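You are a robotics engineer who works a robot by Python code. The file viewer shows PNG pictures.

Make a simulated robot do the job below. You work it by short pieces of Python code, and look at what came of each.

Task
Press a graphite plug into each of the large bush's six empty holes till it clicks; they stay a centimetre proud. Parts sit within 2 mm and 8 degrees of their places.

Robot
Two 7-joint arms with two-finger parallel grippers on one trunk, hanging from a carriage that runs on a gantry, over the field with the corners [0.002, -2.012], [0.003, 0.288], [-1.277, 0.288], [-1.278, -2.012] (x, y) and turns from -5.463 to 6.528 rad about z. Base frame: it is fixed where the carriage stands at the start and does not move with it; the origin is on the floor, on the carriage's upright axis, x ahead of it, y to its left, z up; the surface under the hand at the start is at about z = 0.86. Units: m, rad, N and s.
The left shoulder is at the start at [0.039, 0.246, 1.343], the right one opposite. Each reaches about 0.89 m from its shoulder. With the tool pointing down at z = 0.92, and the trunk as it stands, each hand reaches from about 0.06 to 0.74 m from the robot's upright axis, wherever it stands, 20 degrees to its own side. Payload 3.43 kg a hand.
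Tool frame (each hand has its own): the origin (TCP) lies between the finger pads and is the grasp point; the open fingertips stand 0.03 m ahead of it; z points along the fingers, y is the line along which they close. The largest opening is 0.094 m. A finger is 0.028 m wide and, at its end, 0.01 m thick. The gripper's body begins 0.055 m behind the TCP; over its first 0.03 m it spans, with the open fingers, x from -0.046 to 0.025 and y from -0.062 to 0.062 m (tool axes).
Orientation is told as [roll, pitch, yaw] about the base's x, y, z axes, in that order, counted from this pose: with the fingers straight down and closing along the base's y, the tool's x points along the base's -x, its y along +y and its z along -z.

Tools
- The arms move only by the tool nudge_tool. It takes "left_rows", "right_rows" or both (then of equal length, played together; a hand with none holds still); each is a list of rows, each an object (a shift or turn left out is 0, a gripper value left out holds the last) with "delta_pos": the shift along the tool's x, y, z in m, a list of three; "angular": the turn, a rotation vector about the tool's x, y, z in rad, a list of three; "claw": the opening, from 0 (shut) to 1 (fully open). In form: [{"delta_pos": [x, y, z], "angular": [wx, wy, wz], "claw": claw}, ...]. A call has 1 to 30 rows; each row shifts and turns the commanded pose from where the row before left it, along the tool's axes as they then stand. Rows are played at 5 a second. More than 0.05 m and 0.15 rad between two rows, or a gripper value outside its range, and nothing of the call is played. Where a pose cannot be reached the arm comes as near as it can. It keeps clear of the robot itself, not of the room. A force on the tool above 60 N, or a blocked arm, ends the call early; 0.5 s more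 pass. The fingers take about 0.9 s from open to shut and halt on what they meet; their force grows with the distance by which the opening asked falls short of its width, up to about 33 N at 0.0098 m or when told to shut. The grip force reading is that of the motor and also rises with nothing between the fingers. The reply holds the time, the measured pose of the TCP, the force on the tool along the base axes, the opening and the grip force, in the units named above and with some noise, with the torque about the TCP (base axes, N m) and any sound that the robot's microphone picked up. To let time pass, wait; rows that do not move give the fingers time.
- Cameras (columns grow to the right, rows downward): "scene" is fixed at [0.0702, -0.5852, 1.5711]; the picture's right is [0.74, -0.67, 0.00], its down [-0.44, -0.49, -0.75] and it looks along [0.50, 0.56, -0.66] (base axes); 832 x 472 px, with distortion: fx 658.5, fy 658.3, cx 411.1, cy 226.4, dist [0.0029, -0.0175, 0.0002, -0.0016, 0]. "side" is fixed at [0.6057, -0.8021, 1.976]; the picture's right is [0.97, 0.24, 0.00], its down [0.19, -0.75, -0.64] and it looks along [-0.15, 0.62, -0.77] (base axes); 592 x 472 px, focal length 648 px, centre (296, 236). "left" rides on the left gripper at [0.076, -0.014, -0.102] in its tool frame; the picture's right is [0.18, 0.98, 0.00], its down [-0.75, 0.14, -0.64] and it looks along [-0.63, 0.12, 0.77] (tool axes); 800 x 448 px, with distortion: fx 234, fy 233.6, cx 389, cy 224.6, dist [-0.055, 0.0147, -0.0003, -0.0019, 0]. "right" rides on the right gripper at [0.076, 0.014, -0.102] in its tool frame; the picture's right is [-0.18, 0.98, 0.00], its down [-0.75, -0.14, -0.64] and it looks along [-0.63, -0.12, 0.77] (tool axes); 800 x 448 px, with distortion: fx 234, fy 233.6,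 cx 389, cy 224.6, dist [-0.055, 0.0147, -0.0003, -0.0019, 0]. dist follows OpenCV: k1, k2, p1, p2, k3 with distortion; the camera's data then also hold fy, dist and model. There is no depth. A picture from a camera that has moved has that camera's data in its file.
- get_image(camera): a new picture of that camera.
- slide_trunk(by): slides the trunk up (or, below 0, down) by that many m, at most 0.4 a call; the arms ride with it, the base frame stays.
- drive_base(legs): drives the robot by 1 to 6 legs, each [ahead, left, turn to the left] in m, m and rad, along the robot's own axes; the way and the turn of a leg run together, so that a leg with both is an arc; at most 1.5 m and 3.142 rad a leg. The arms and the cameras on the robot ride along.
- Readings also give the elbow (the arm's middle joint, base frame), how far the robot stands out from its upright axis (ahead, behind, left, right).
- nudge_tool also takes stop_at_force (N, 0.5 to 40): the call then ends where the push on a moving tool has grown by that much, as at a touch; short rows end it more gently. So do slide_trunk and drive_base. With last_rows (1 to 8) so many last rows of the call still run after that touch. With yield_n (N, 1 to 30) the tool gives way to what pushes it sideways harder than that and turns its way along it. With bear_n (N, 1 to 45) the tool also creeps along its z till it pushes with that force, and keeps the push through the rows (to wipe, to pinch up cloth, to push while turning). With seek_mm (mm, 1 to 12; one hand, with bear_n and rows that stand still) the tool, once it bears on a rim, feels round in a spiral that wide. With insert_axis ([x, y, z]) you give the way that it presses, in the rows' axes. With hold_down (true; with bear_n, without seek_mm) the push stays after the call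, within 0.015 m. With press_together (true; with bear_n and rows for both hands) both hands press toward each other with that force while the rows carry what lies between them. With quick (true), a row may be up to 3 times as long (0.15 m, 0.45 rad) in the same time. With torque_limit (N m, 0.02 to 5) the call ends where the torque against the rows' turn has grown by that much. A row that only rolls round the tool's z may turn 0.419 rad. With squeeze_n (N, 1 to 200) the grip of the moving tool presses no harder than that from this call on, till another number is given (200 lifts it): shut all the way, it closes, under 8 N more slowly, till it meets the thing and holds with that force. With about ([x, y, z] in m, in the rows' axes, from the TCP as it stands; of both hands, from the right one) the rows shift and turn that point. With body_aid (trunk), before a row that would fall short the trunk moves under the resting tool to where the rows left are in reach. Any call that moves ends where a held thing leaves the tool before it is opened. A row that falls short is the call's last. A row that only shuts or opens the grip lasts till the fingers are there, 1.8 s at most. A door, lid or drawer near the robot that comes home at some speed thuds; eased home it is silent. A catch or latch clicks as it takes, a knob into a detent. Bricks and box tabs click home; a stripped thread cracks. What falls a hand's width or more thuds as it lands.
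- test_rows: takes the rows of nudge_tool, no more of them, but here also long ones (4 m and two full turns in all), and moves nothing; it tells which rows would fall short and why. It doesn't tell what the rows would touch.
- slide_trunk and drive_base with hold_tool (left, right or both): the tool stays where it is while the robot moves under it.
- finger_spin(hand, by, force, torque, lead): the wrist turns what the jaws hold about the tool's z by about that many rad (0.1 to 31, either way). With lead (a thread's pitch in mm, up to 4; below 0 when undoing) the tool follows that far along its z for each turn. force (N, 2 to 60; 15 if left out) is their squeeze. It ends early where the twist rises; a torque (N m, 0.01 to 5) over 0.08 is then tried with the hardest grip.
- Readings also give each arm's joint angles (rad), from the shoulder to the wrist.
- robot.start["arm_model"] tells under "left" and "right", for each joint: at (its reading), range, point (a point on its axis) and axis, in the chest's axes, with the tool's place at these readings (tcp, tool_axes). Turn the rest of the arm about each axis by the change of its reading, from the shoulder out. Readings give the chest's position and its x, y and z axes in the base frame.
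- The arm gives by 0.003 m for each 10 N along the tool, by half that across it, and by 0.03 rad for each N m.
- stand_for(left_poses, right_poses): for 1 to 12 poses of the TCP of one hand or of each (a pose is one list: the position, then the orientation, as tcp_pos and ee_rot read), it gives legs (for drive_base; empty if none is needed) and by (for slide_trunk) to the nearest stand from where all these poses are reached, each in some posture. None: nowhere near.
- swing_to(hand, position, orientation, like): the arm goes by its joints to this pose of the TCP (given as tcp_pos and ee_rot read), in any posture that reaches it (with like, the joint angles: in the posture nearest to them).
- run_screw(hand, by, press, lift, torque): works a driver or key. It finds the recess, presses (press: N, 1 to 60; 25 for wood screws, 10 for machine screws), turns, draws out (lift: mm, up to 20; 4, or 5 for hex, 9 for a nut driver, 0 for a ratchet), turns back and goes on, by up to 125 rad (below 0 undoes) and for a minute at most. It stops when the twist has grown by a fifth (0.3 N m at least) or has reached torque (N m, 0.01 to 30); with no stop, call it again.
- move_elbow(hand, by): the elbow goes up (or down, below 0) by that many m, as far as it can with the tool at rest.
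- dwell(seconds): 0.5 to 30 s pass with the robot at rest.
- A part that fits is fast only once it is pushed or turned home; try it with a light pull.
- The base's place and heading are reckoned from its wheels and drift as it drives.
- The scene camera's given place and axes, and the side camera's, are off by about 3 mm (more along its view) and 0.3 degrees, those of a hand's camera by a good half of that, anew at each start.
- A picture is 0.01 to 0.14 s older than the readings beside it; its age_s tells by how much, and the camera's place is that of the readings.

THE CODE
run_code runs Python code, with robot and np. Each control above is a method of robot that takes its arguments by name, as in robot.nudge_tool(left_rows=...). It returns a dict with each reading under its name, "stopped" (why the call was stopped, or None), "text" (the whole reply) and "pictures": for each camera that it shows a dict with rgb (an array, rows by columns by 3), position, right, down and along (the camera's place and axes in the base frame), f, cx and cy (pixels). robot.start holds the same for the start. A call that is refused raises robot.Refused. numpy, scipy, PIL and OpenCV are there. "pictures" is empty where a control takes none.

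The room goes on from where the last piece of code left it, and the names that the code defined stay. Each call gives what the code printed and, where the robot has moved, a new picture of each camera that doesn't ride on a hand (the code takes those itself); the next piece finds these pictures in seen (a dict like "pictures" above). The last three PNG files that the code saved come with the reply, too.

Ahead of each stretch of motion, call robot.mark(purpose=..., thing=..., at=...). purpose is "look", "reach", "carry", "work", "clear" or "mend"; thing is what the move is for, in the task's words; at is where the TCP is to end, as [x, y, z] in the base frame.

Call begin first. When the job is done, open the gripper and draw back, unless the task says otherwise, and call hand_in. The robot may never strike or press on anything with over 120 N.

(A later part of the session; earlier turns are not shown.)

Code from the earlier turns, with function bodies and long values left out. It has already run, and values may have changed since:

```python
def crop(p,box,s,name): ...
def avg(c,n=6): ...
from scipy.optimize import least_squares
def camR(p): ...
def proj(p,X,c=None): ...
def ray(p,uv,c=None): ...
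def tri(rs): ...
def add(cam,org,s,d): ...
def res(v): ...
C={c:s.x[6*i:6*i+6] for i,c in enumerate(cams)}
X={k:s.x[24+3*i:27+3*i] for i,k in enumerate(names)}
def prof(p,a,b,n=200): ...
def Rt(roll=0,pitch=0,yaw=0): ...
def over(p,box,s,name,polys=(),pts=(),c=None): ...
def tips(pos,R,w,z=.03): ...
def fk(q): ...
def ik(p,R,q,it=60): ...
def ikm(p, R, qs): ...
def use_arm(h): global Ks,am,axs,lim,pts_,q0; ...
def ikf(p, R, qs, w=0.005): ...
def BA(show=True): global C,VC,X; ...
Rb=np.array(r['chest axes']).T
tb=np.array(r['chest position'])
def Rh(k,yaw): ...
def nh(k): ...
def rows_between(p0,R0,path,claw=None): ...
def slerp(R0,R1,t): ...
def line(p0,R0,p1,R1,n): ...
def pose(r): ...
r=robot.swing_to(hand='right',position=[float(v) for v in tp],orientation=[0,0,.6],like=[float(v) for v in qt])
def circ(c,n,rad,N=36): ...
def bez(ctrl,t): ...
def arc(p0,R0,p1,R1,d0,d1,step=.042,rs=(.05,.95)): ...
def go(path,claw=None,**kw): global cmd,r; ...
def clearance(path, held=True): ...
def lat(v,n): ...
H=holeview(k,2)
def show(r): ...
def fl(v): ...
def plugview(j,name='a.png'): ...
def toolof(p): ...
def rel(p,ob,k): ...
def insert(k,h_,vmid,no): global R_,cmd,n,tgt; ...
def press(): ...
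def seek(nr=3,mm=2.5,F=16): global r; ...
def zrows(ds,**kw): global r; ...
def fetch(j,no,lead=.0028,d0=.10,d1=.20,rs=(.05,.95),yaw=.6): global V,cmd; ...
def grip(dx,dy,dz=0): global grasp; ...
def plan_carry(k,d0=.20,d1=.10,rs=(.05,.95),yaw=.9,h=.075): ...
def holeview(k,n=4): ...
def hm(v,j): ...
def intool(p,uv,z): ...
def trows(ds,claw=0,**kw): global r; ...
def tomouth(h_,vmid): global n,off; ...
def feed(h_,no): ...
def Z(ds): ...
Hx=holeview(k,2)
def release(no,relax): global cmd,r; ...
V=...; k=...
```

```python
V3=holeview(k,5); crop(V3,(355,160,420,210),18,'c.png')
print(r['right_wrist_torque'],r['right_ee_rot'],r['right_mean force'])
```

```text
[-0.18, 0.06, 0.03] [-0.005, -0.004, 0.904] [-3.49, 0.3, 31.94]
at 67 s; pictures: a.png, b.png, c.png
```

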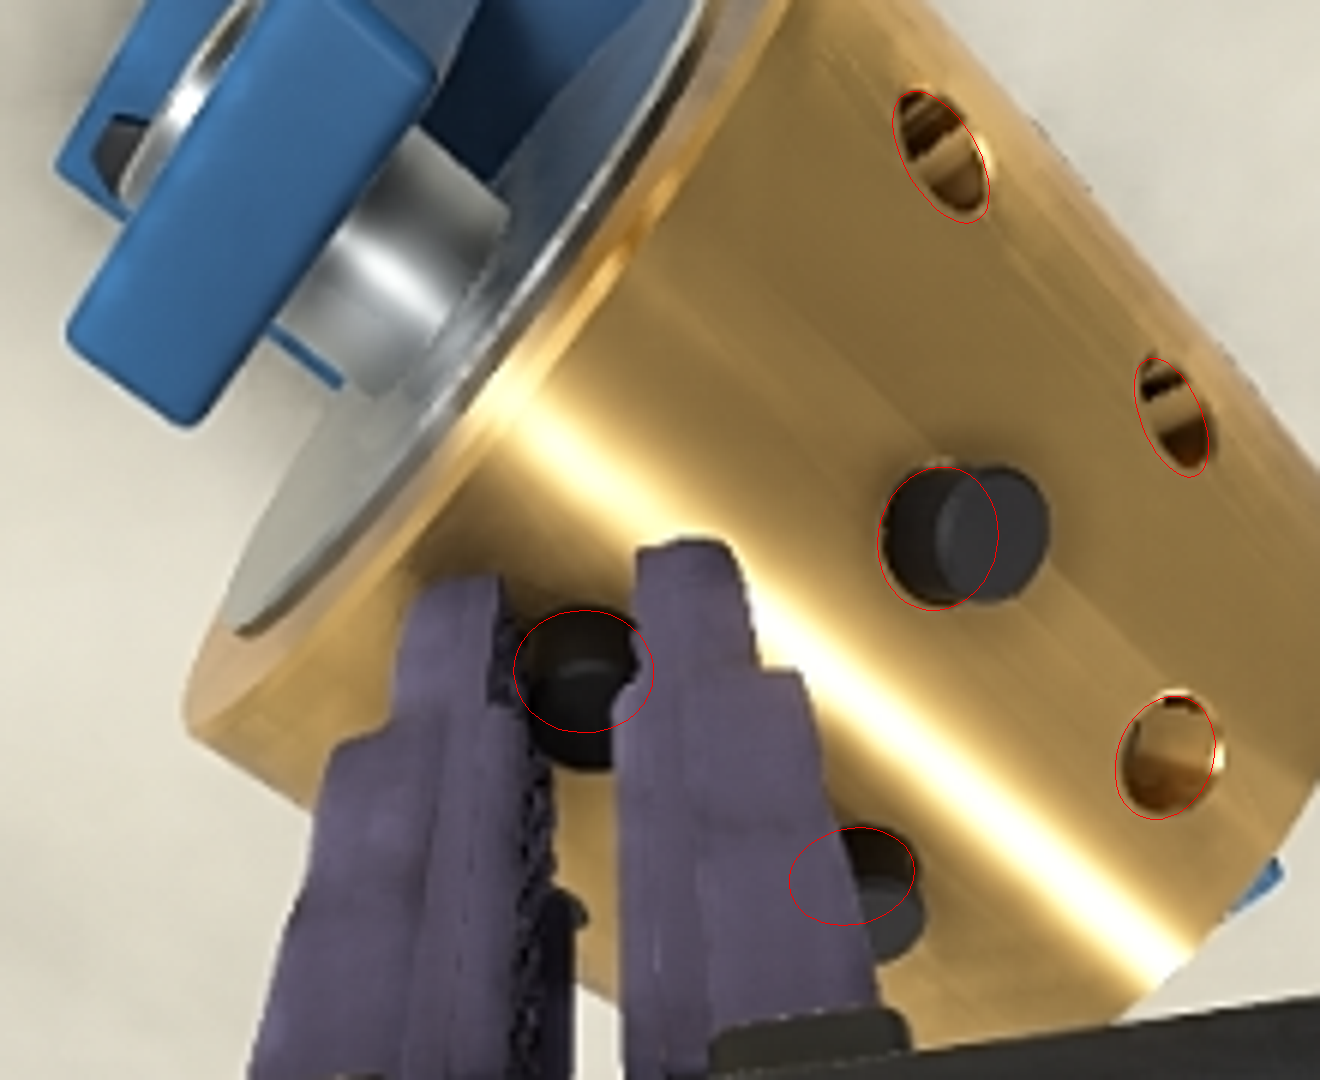

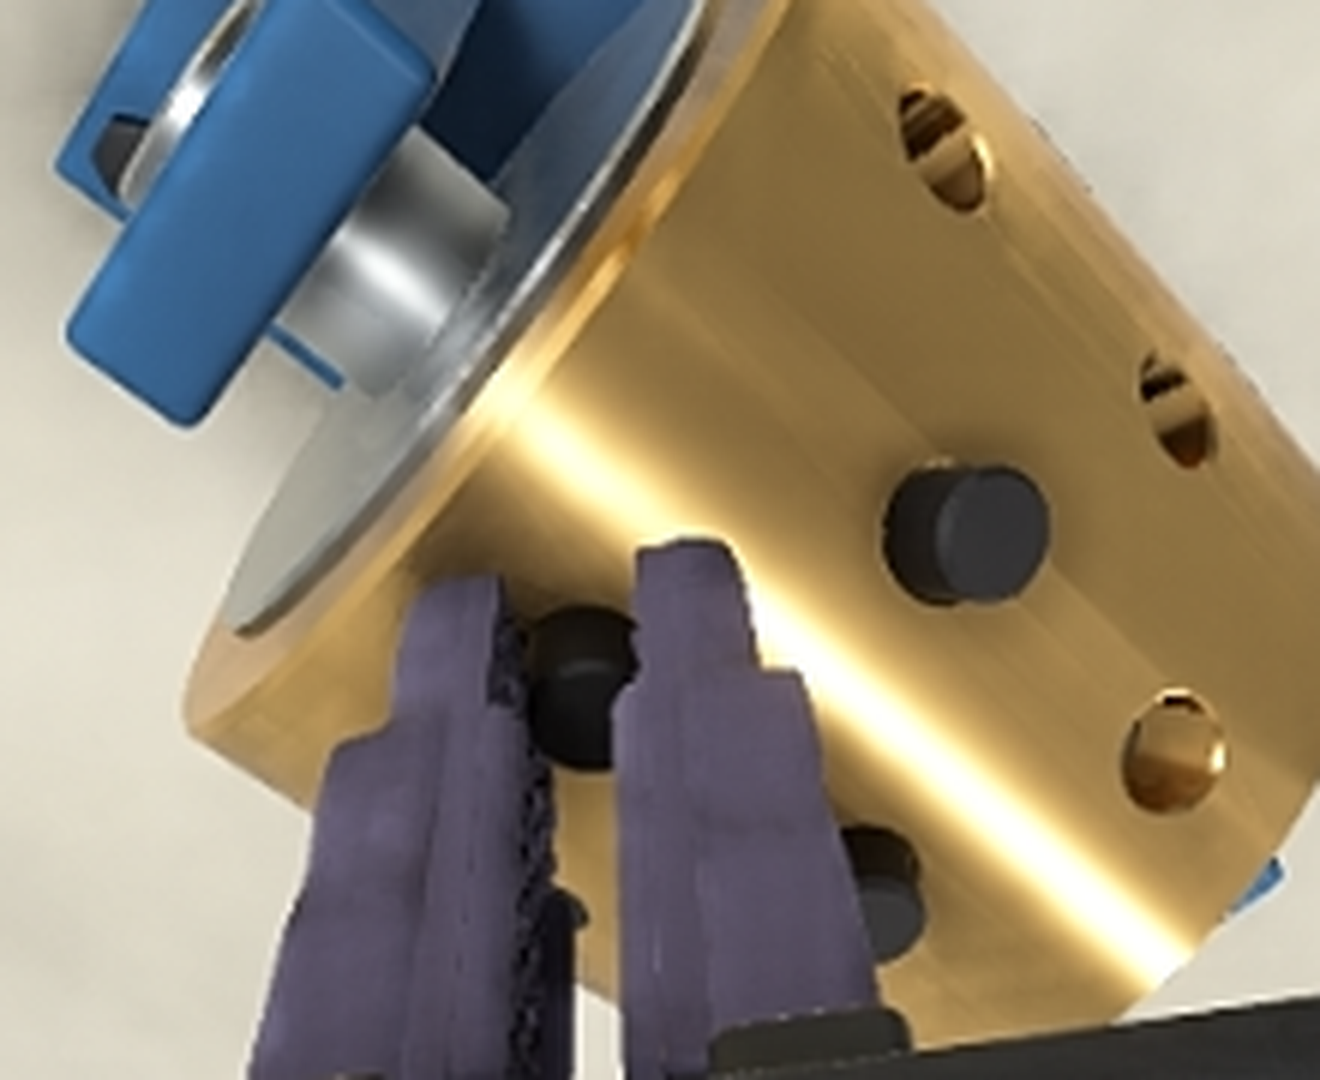

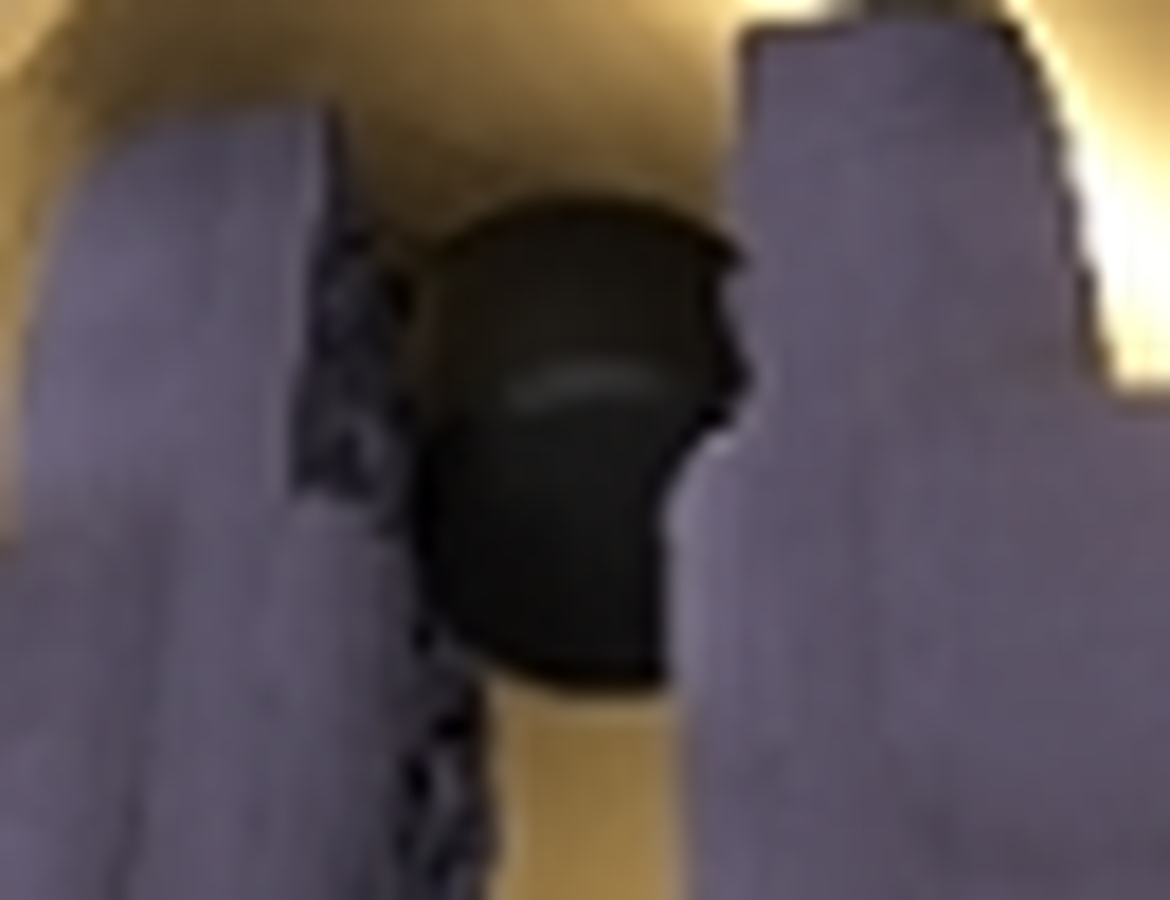

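```python
f=trows([[-.0015,.0005,-.004],[-.0015,.0006,-.004],[-.0011,.0006,-.003],[0,0,0],[0,0,.002],[0,0,.002]])
print(r['right_wrist_torque'])
```

```text
{'clock': 68.1, 'tcp_pos': [0.5931, 0.1351, 1.0769], 'ft_force': [-3.4, -3.8, 18.1], 'grip_width': 0.0124, 'grasp_force': 33.1, 'joint angles': [1.862, 0.372, -2.1, 1.339, -1.22, 0.358, 1.82], 'stopped': None}
tcp-hole 0.0314 [-0.4446  0.5173  0.    ] push 18.1 Ftool [  5.1   0.3 -18.1]
[-0.1, 0.07, -0.03]
at 68 s; pictures: scene, side
```

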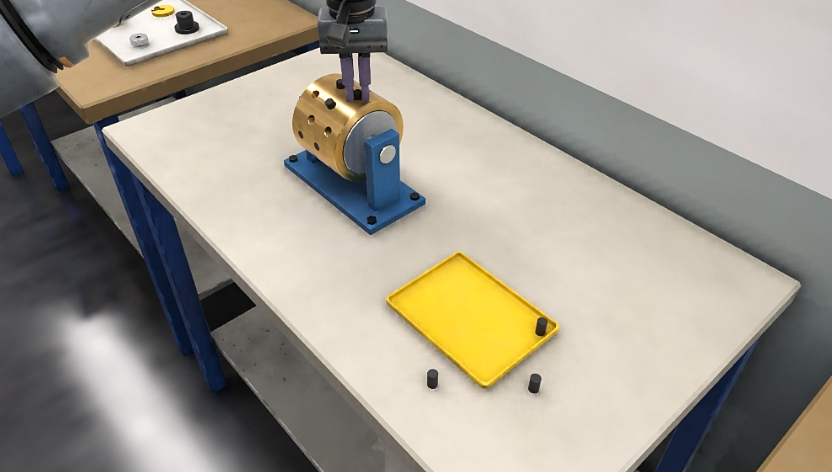

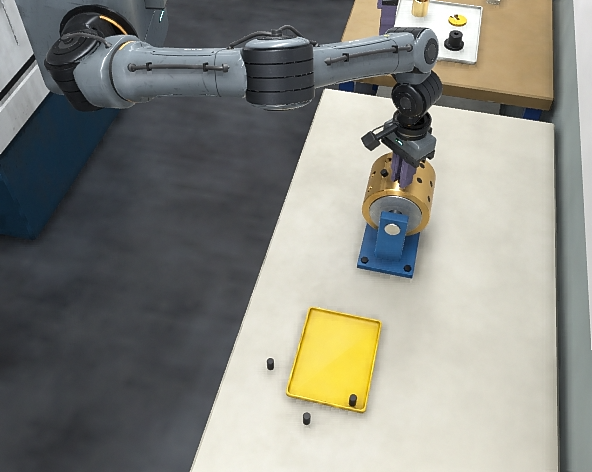

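```python
def rel6(p,ob,k):
    ks=list(ob); uv=np.array([ob[j] for j in ks])/6+[290,70]; Xs=np.array([X[j] for j in ks])
    f=lambda d:np.r_[((proj(p,Xs+d,C['right'])-uv)/.35).ravel(),d/.002]
    s=least_squares(f,np.zeros(3),x_scale=.001); pp,R=toolof(p)
    return R.T@(X[k]+s.x-pp),s.fun[:-3].round(1)
X['B1t']=X['B1']+nh('B1')*.0092
ob=dict(A1=(946,150),A2=(1178,410),B2=(1173,751),B1t=(996,534))
print(rel(V3,ob,'C1'),rel6(V3,ob,'C1'))
V4=avg('right',5)
crop(V4,(200,20,560,260),4,'a.png'); crop(V,(200,20,560,260),4,'b.png')
# background shift between the loose state and now
print(intool(V,[340+51.55,140+39],.033),intool(V,[340+51.75,140+47.8],.023))
```

```text
shift [-1.0382 -0.0943 -0.145 ] res [ 1.3 -0.7  0.3  0.2 -0.5  0.7 -1.2  0.1] tool [0.5917 0.1342 1.0793] axis err [-0.0045 -0.0043 -1.    ]
(array([-0.0006, -0.0003,  0.0339]), array([-0.0045, -0.0043, -1.    ])) (array([-0.0007, -0.0002,  0.0343]), array([ 1.5, -0.4,  0.2,  0.2, -0.6,  0.3, -1.1, -0.1]))
[0.001  0.0023 0.033 ] [0.0004 0.0022 0.023 ]
at 68 s; pictures: a.png, b.png
```

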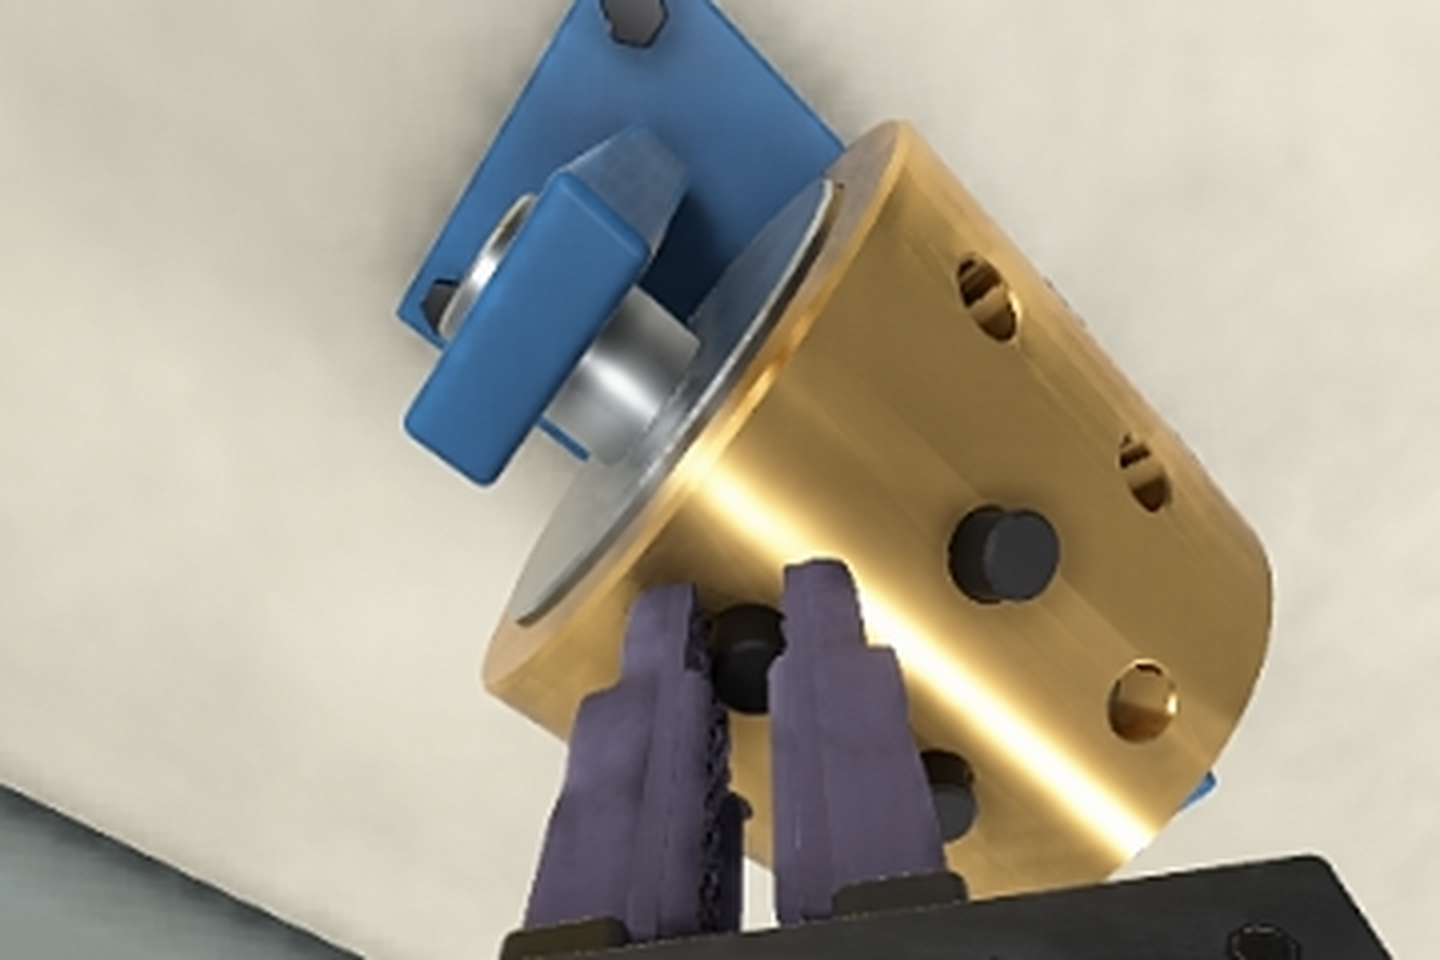

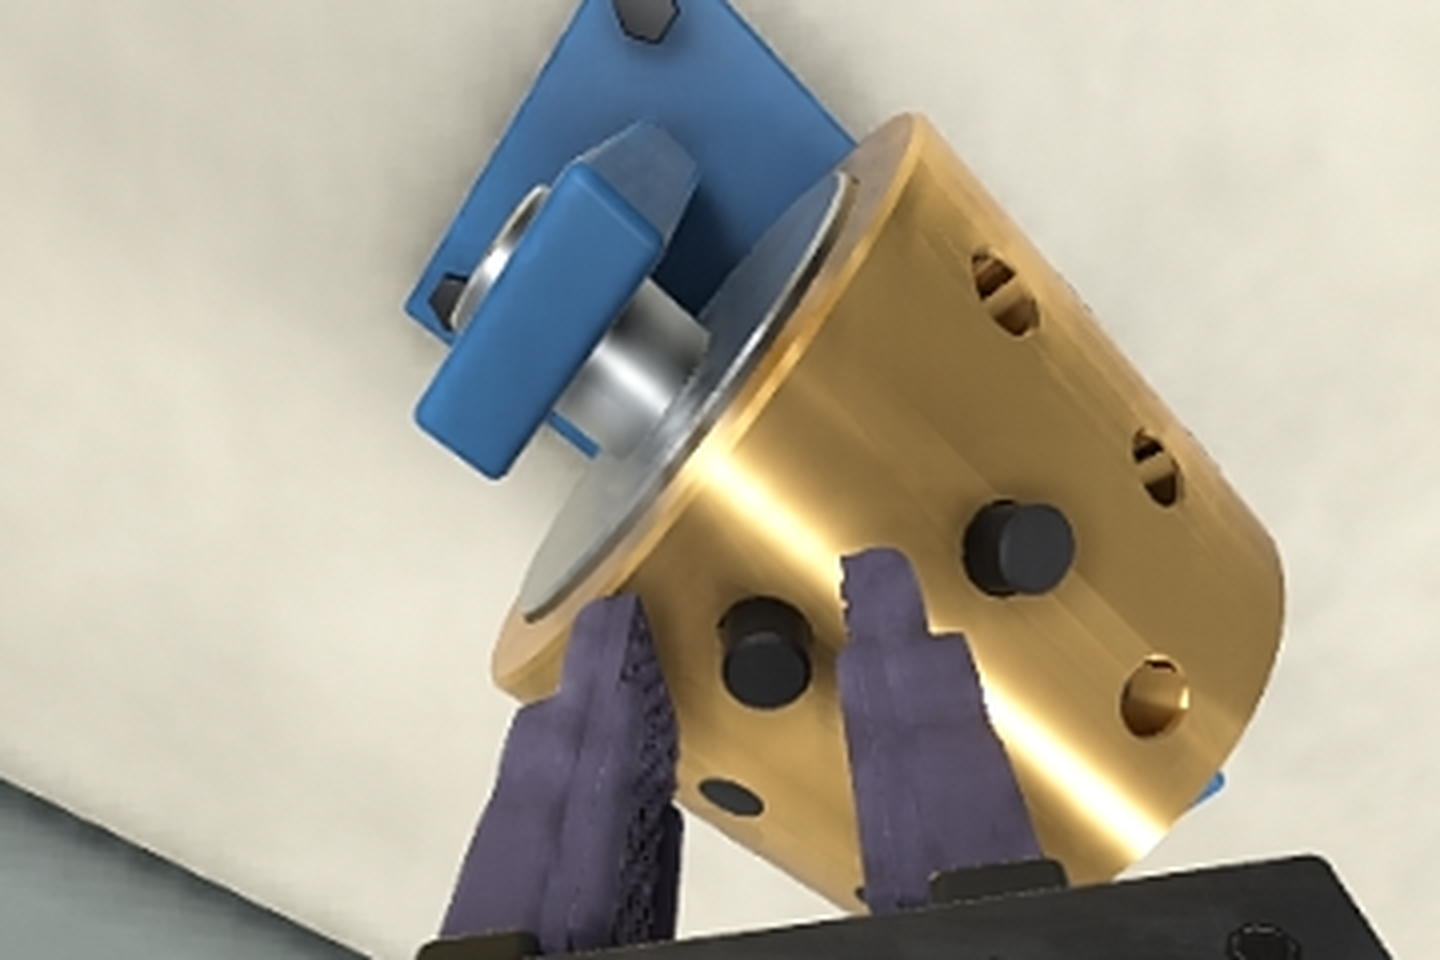

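```python
f=trows([[0,-.0015,-.004],[0,-.0017,-.0035]])
if 'heard' not in r:
    f=trows(Z([-.004,-.006,-.003,0,0])); print(pose(r)[1].T@np.array(r['right_mean force']))
    V5=holeview(k,3)
```

```text
{'clock': 68.8, 'tcp_pos': [0.5937, 0.1349, 1.0769], 'ft_force': [-0.2, 0.1, 2.5], 'grip_width': 0.0124, 'grasp_force': 33.1, 'joint angles': [1.862, 0.372, -2.1, 1.33, -1.223, 0.363, 1.81], 'stopped': None}
tcp-hole 0.0314 [0.1554 0.3173 0.    ] push 2.5 Ftool [ 0.   0.2 -2.5]
{'clock': 69.9, 'tcp_pos': [0.5936, 0.1345, 1.0909], 'ft_force': [0.6, -0.2, -0.7], 'grip_width': 0.0124, 'grasp_force': 32.7, 'joint angles': [1.883, 0.375, -2.091, 1.335, -1.244, 0.374, 1.806], 'stopped': None}
tcp-hole 0.0454 [ 0.0554 -0.0827  0.    ] push -0.7 Ftool [-0.2 -0.6  0.7]
[0.4028 0.0266 0.0596]
at 70 s; pictures: scene, side, a.png, b.png
```

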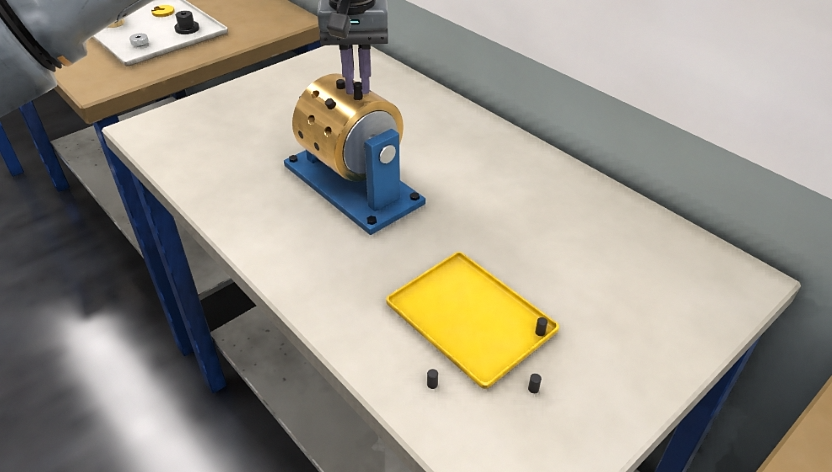

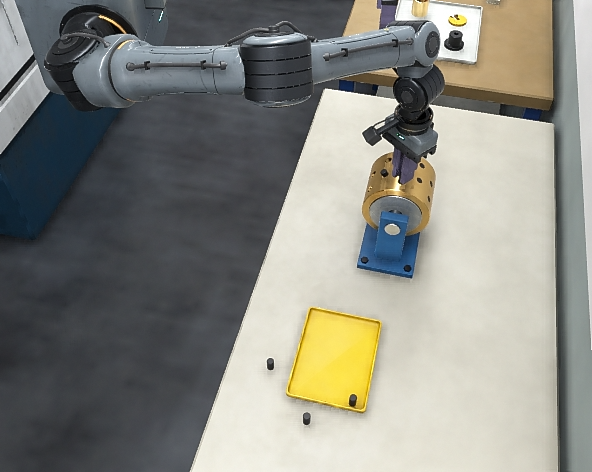

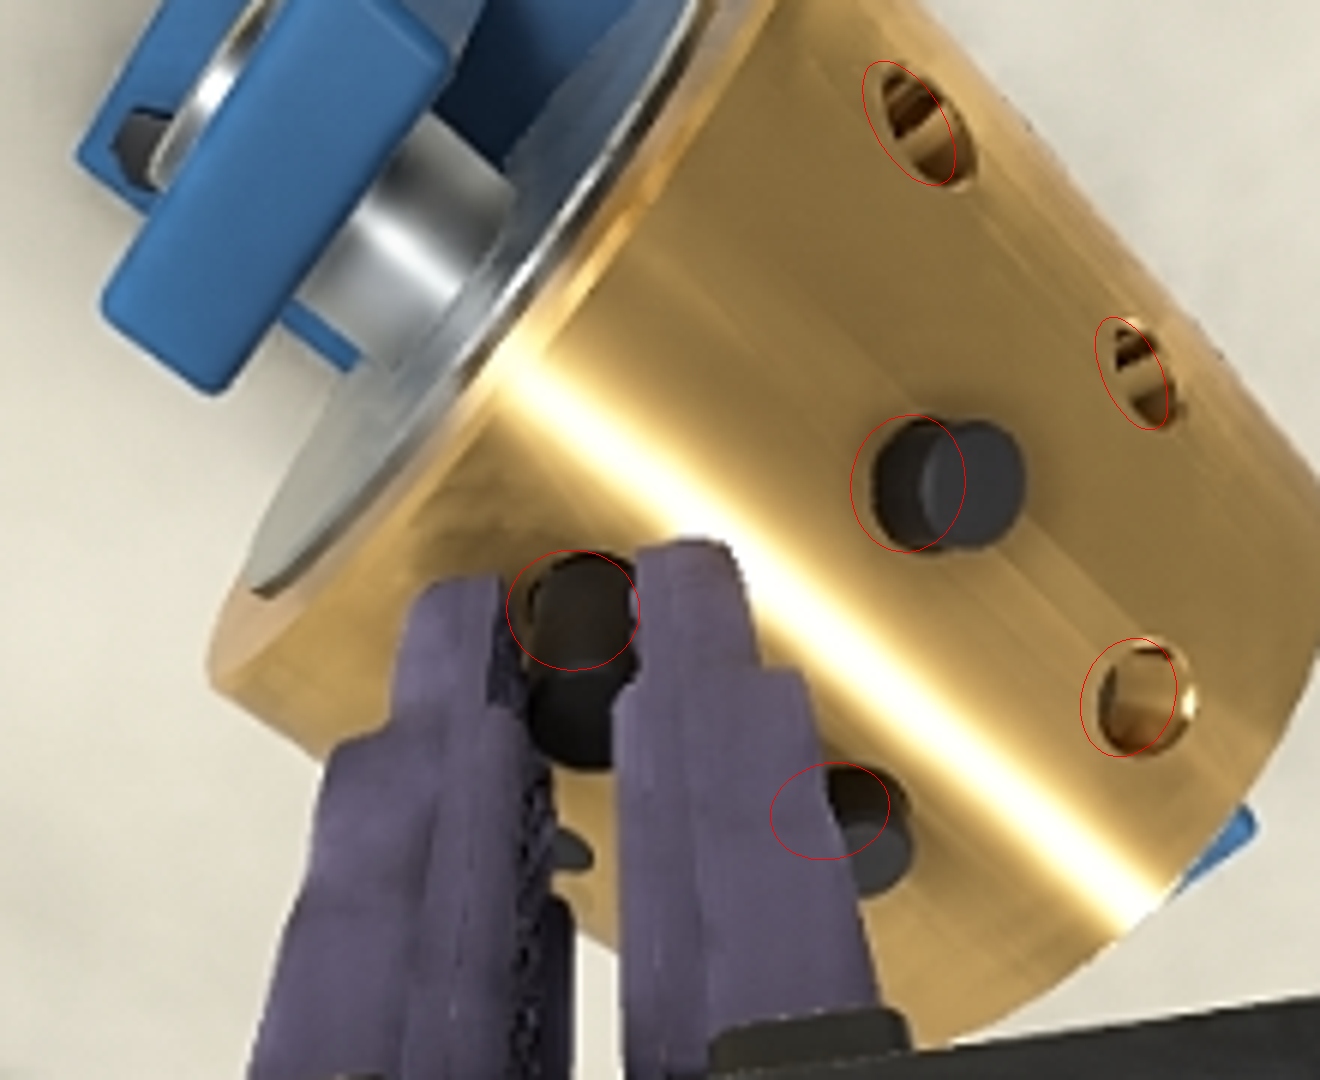

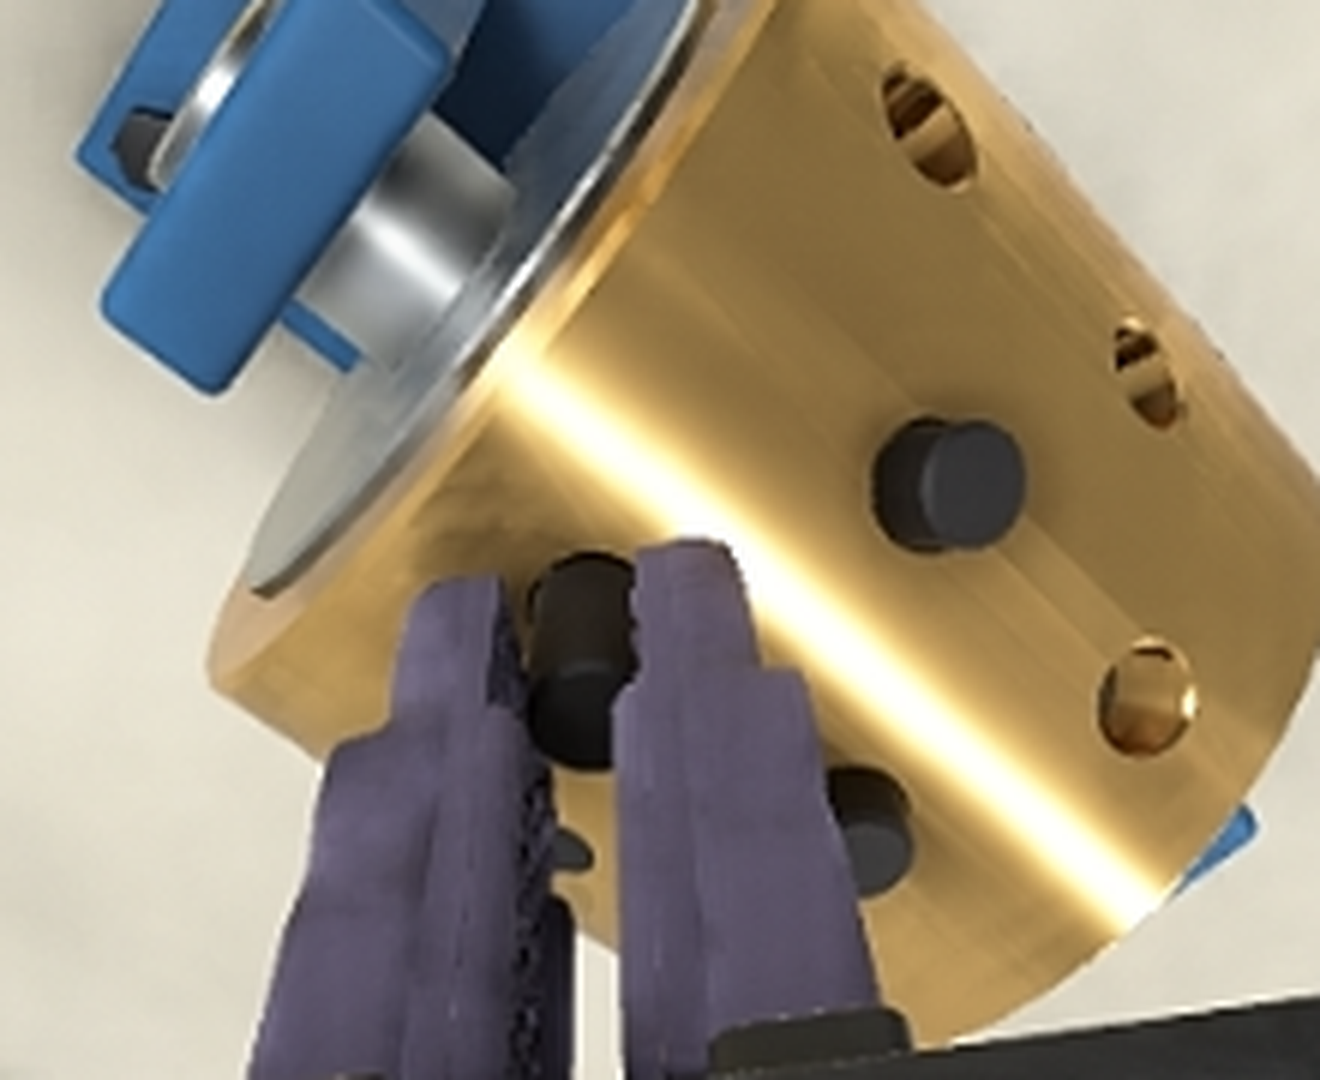

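```python
print(rel6(V5,dict(A1=(929,124),A2=(1150,372),B2=(1149,696),B1t=(974,484)),'C1'))
f=trows([[.0002,0,.003],[0,0,.004],[0,0,.004],[0,0,.003],[.0002,0,.0025],[.0002,0,.002]],stop_at_force=22)
print(r['right_wrist_torque'])
```

```text
(array([-0.0002,  0.0004,  0.0461]), array([ 0.6, -0.4,  0.2,  0.5, -1.1,  0.7, -0. , -0.6]))
{'clock': 71.4, 'tcp_pos': [0.5922, 0.135, 1.0783], 'ft_force': [-4.7, 0.4, 13.8], 'grip_width': 0.0124, 'grasp_force': 33.4, 'joint angles': [1.866, 0.37, -2.11, 1.337, -1.213, 0.365, 1.819], 'stopped': None}
tcp-hole 0.0328 [-1.3446  0.4173  0.    ] push 13.8 Ftool [  2.6   3.9 -13.8]
[-0.06, 0.09, 0.0]
at 71 s; pictures: scene, side
```

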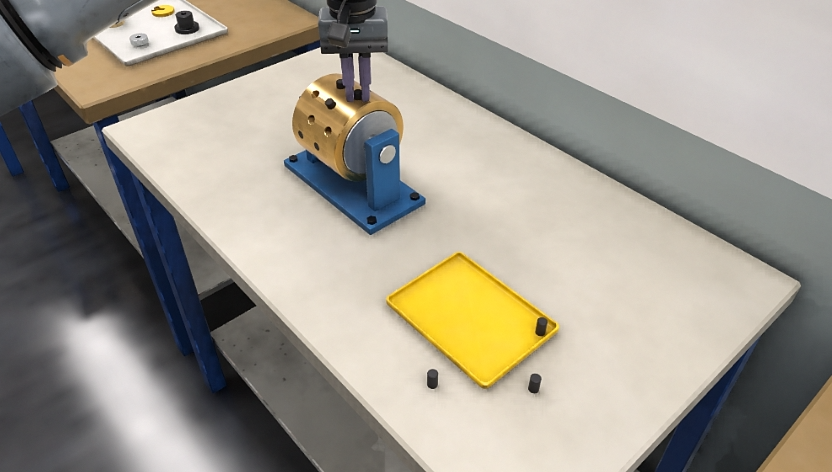

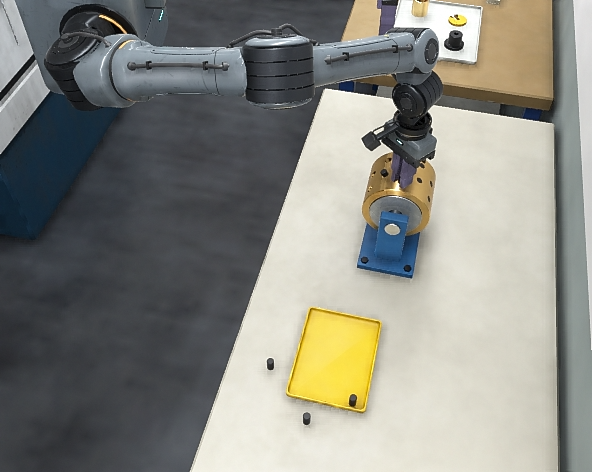

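```python
def fkw(q): x,Rc,_,_=fk(np.array(q)); return (Rb@x+tb)*1000, Rb@Rc[:,2]
for q in [[1.876, 0.25, -2.15, 1.265, -1.171, 0.428, 1.88],[1.874, 0.251, -2.147, 1.265, -1.173, 0.426, 1.878],[1.873, 0.25, -2.147, 1.262, -1.175, 0.428, 1.876],[1.88, 0.372, -2.129, 1.349, -1.197, 0.379, 1.834],[1.874, 0.368, -2.126, 1.344, -1.203, 0.38, 1.833],[1.876, 0.372, -2.124, 1.347, -1.204, 0.374, 1.833],[1.878, 0.372, -2.124, 1.347, -1.206, 0.375, 1.831],[1.874, 0.367, -2.119, 1.342, -1.208, 0.367, 1.826],[1.862, 0.372, -2.1, 1.33, -1.223, 0.363, 1.81],r['right_joint angles']]: print(*fkw(q))
print(rel6(H,dict(C1=(258,409),B1=(661,254),B2=(952,531),A2=(949,150),D1=(269,717)),'C2'))
print(rel6(Hx,dict(A1=(656,256),A2=(949,533),Z1=(950,152),Z2=(1182,412)),'B1'))
f=trows([[.001,.0008,.003],[.001,.0008,.0025],[.0005,.0004,.0025],[0,0,0],[0,0,0]])
print(r['right_wrist_torque'],r['right_mean force'])
```

```text
[ 593.3197  177.3913 1079.3304] [ 0.0023  0.0027 -1.    ]
[ 593.0347  177.4734 1078.9656] [ 0.0017  0.0031 -1.    ]
[ 593.093   177.2544 1078.8014] [-0.0002  0.0022 -1.    ]
[ 591.5118  133.3844 1078.6506] [-0.0024  0.0027 -1.    ]
[ 590.2875  134.0676 1076.7029] [-0.0083 -0.0007 -1.    ]
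[ 591.3203  132.9247 1077.9995] [-0.0025 -0.001  -1.    ]
[ 591.46    132.6356 1079.0865] [-0.0022 -0.002  -1.    ]
[ 592.5738  134.8776 1078.7082] [ 0.004  -0.0035 -1.    ]
[ 593.3918  134.44   1078.5855] [-0.0012  0.0011 -1.    ]
[ 592.4666  134.8659 1077.3224] [-0.0001  0.     -1.    ]
(array([-0.0009,  0.0004,  0.0341]), array([-0.5,  0.4, -0.9,  0.5, -0.7,  0.3,  1.5, -0.4,  0.7, -1. ]))
(array([-0.0011,  0.0002,  0.0338]), array([ 0. ,  1.1,  0.3,  0.2, -0. , -0.7, -0.3, -0.9]))
{'clock': 72.5, 'tcp_pos': [0.5921, 0.135, 1.0783], 'ft_force': [-3.5, 0.2, 28.2], 'grip_width': 0.0124, 'grasp_force': 33.2, 'joint angles': [1.864, 0.375, -2.105, 1.346, -1.213, 0.358, 1.824], 'stopped': None}
tcp-hole 0.0328 [-1.4446  0.4173  0.    ] push 28.2 Ftool [  1.8   2.8 -28.2]
[-0.19, 0.12, 0.05] [-3.78, -0.18, 27.58]
at 73 s; pictures: scene, side
```

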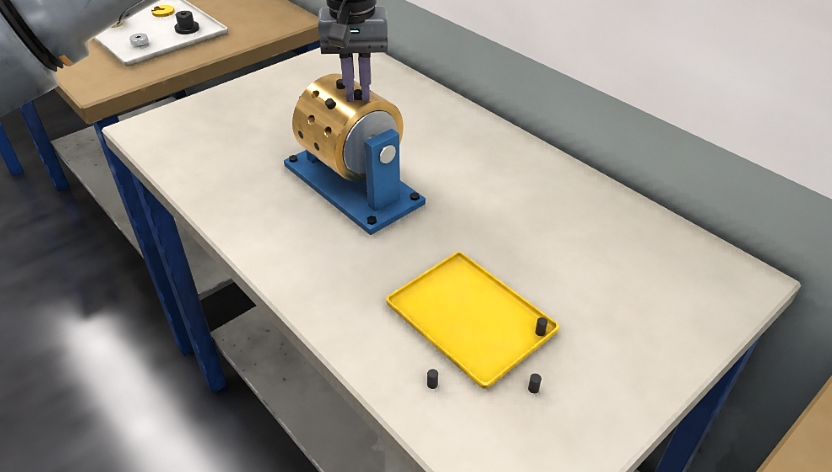

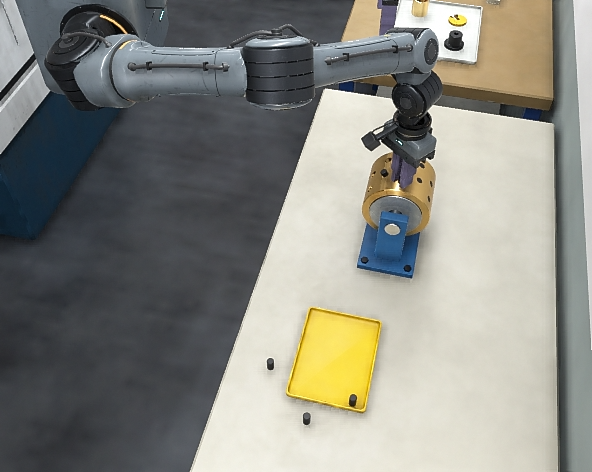

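```python
rows=[{'delta_pos':[-.0005,0,-.002],'angular':[0,0,.03],'claw':0}]*2+[{'angular':[0,0,.05],'claw':0}]*4
r=robot.nudge_tool(right_rows=rows,about=[-.0023,-.0005,0],torque_limit=.25); show(r)
print(r['right_wrist_torque'],r['right_ee_rot'],fkw(r['right_joint angles']))
```

```text
{'clock': 74.2, 'tcp_pos': [0.5919, 0.1351, 1.0783], 'ft_force': [-0.1, -2.4, 20.2], 'grip_width': 0.0124, 'grasp_force': 32.9, 'joint angles': [1.834, 0.387, -2.049, 1.335, -1.257, 0.318, 2.059], 'stopped': None}
[-0.06, 0.02, 0.08] [-0.006, -0.008, 0.649] (array([ 591.198 ,  135.2051, 1076.3652]), array([ 0.0056, -0.0006, -1.    ]))
at 74 s; pictures: scene, side
```

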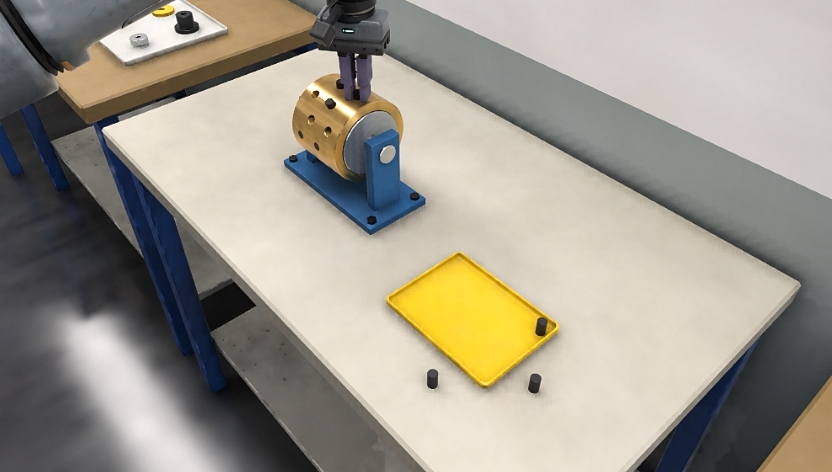

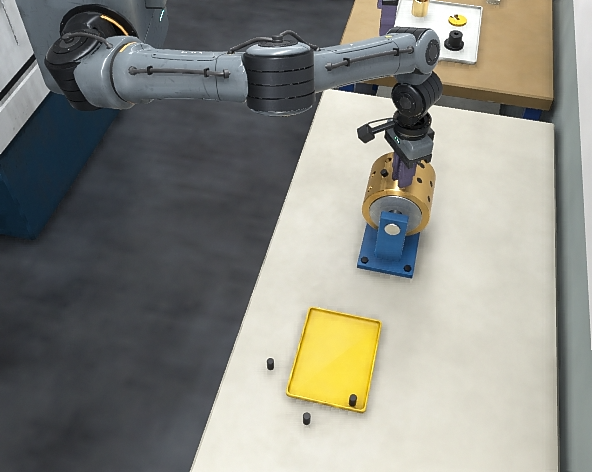

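```python
V6=holeview(k,6)
S6=avg('scene',6)
over(S6,(330,60,385,115),16,'c.png',[circ(X[j]+nh(j)*.01,nh(j),.007) for j in ['C1','C2']],c=VC['scene'])
```

```text
at 74 s; pictures: a.png, b.png, c.png
```

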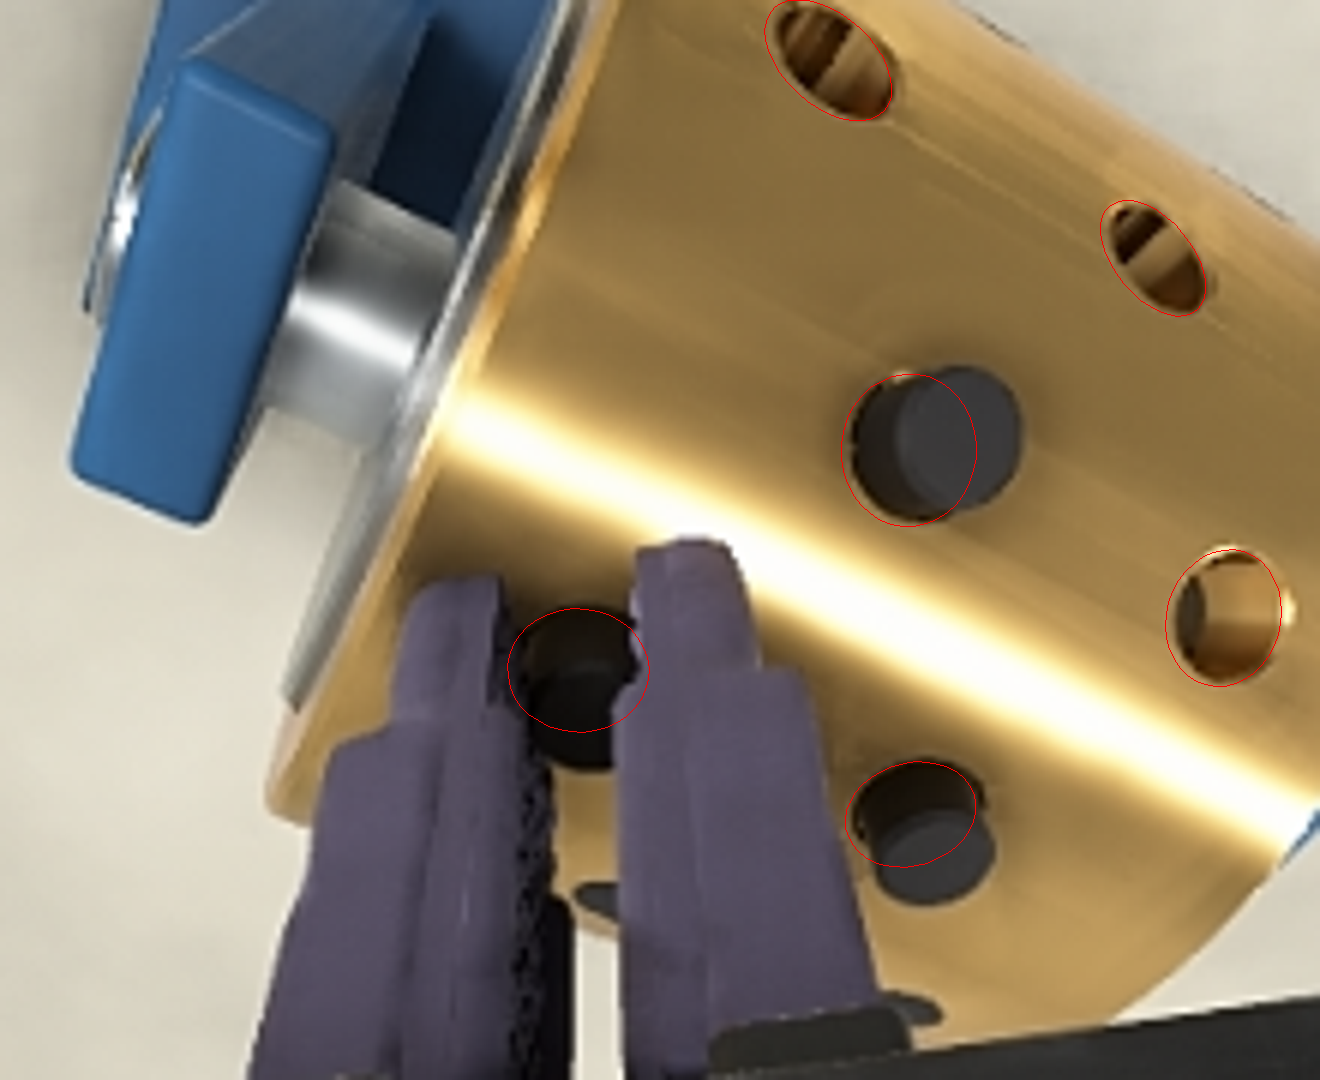

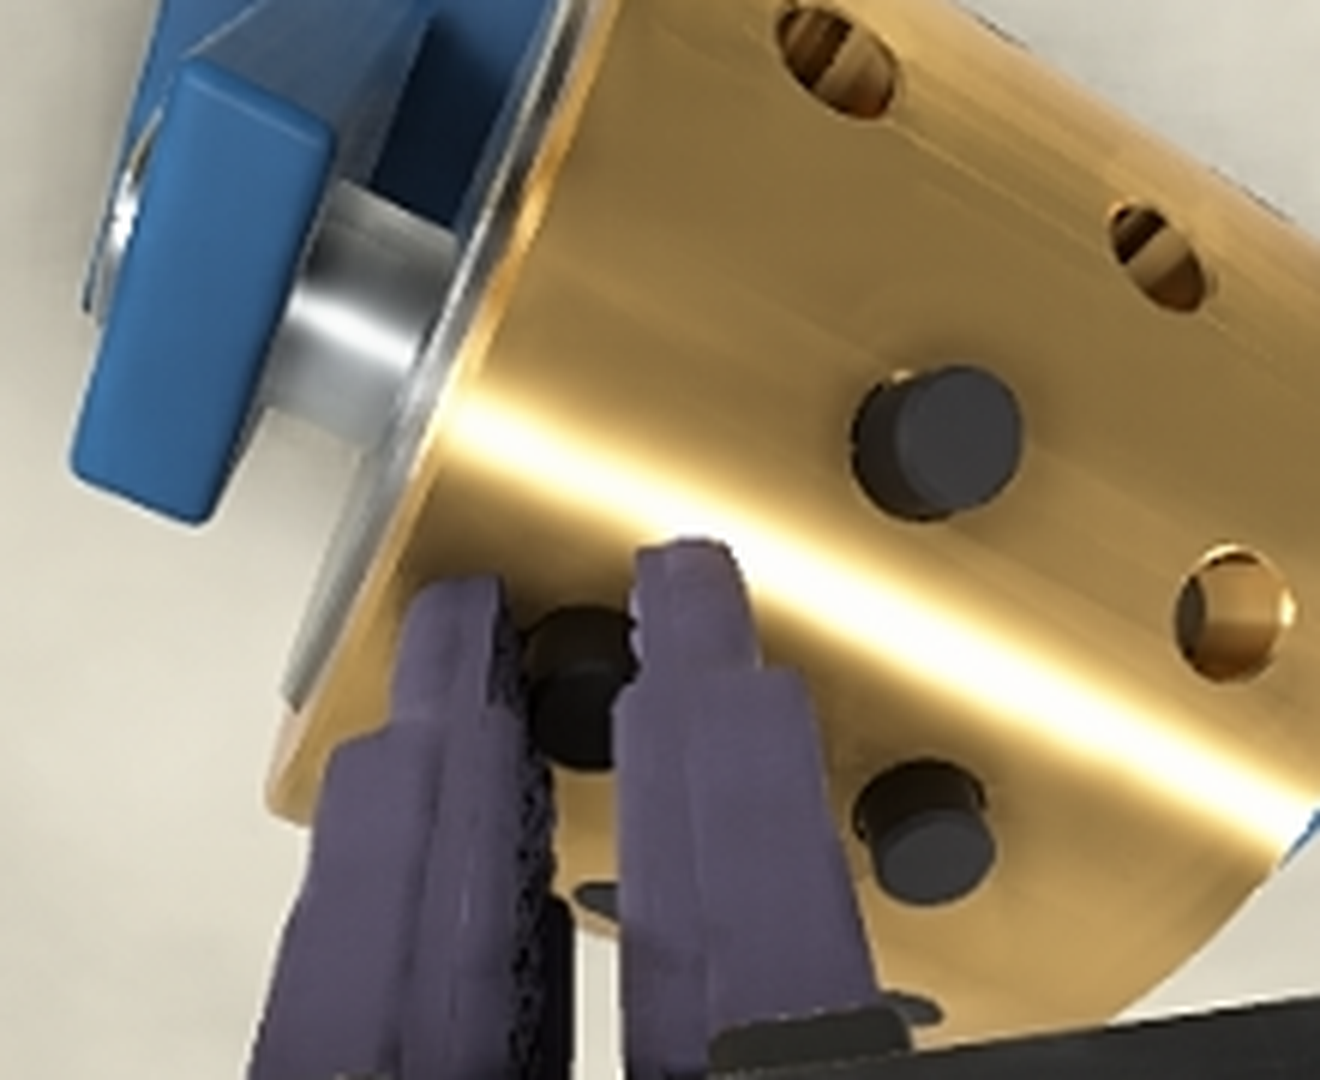

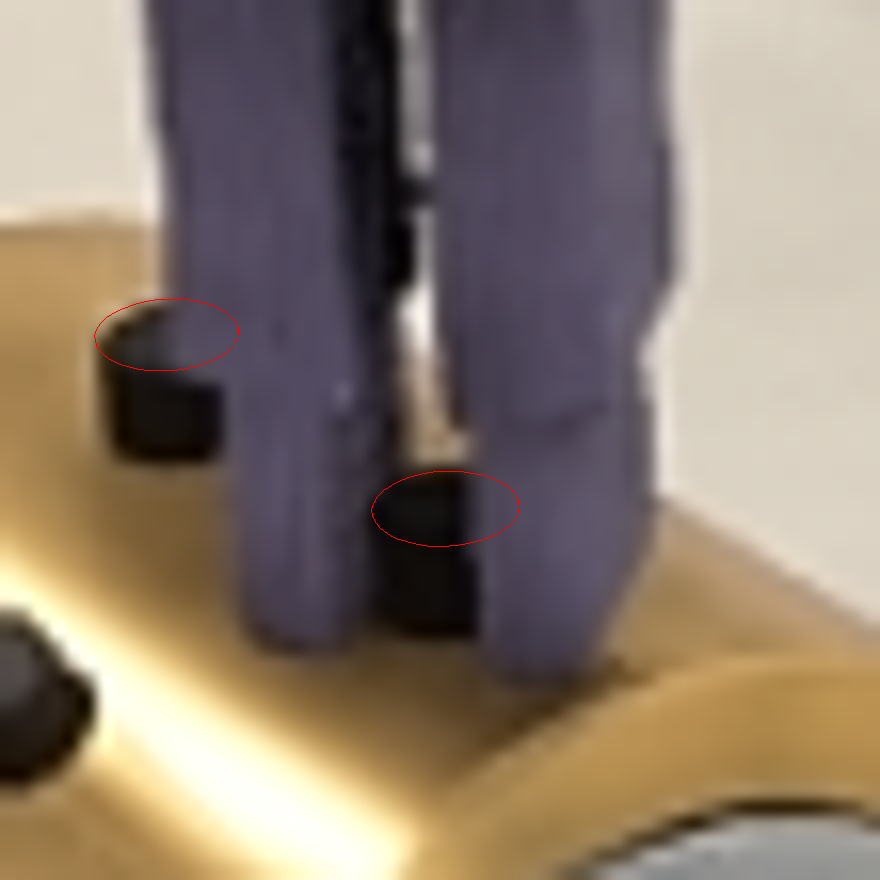

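```python
X['C2t']=X['C2']+nh('C2')*.0092
hh,rs_=rel6(V6,dict(A1=(836,60),A2=(1161,255),B2=(1235,614),B1t=(961,435),C2t=(935,862)),'C1'); print(hh,rs_)
o=np.array([-.00125,.0002,0])-hh*[1,1,0]; print('plug off, tool',o*1000,'world',pose(r)[1]@o*1000)
u=-o/np.linalg.norm(o)*.002+np.array([.605,-.796,0])*.0014; print(u)
rows=[{'delta_pos':fl(u/3),'angular':[0,0,-.05],'claw':0}]*3+[{'angular':[0,0,-.05],'claw':0}]*2
r=robot.nudge_tool(right_rows=rows,about=[-.002,0,0],torque_limit=.3); show(r)
print(r['right_wrist_torque'],r['right_ee_rot'],fkw(r['right_joint angles']))
```

```text
[-0.0004 -0.0004  0.033 ] [ 1.6 -1.5  0.8 -0.1 -1.   0.8 -0.6  1.7 -0.9 -1. ]
plug off, tool [-0.8679  0.5726  0.    ] world [0.3454 0.9808 0.0035]
[ 0.0025 -0.0022  0.    ]
{'clock': 75.4, 'tcp_pos': [0.5921, 0.1348, 1.0771], 'ft_force': [-1.7, 4.1, 20.5], 'grip_width': 0.0123, 'grasp_force': 33.2, 'joint angles': [1.868, 0.379, -2.103, 1.349, -1.215, 0.358, 1.847], 'stopped': None}
[-0.14, 0.06, -0.18] [-0.002, -0.004, 0.88] (array([ 591.3138,  134.2438, 1078.9438]), array([ 0.0028,  0.0031, -1.    ]))
at 75 s; pictures: scene, side
```

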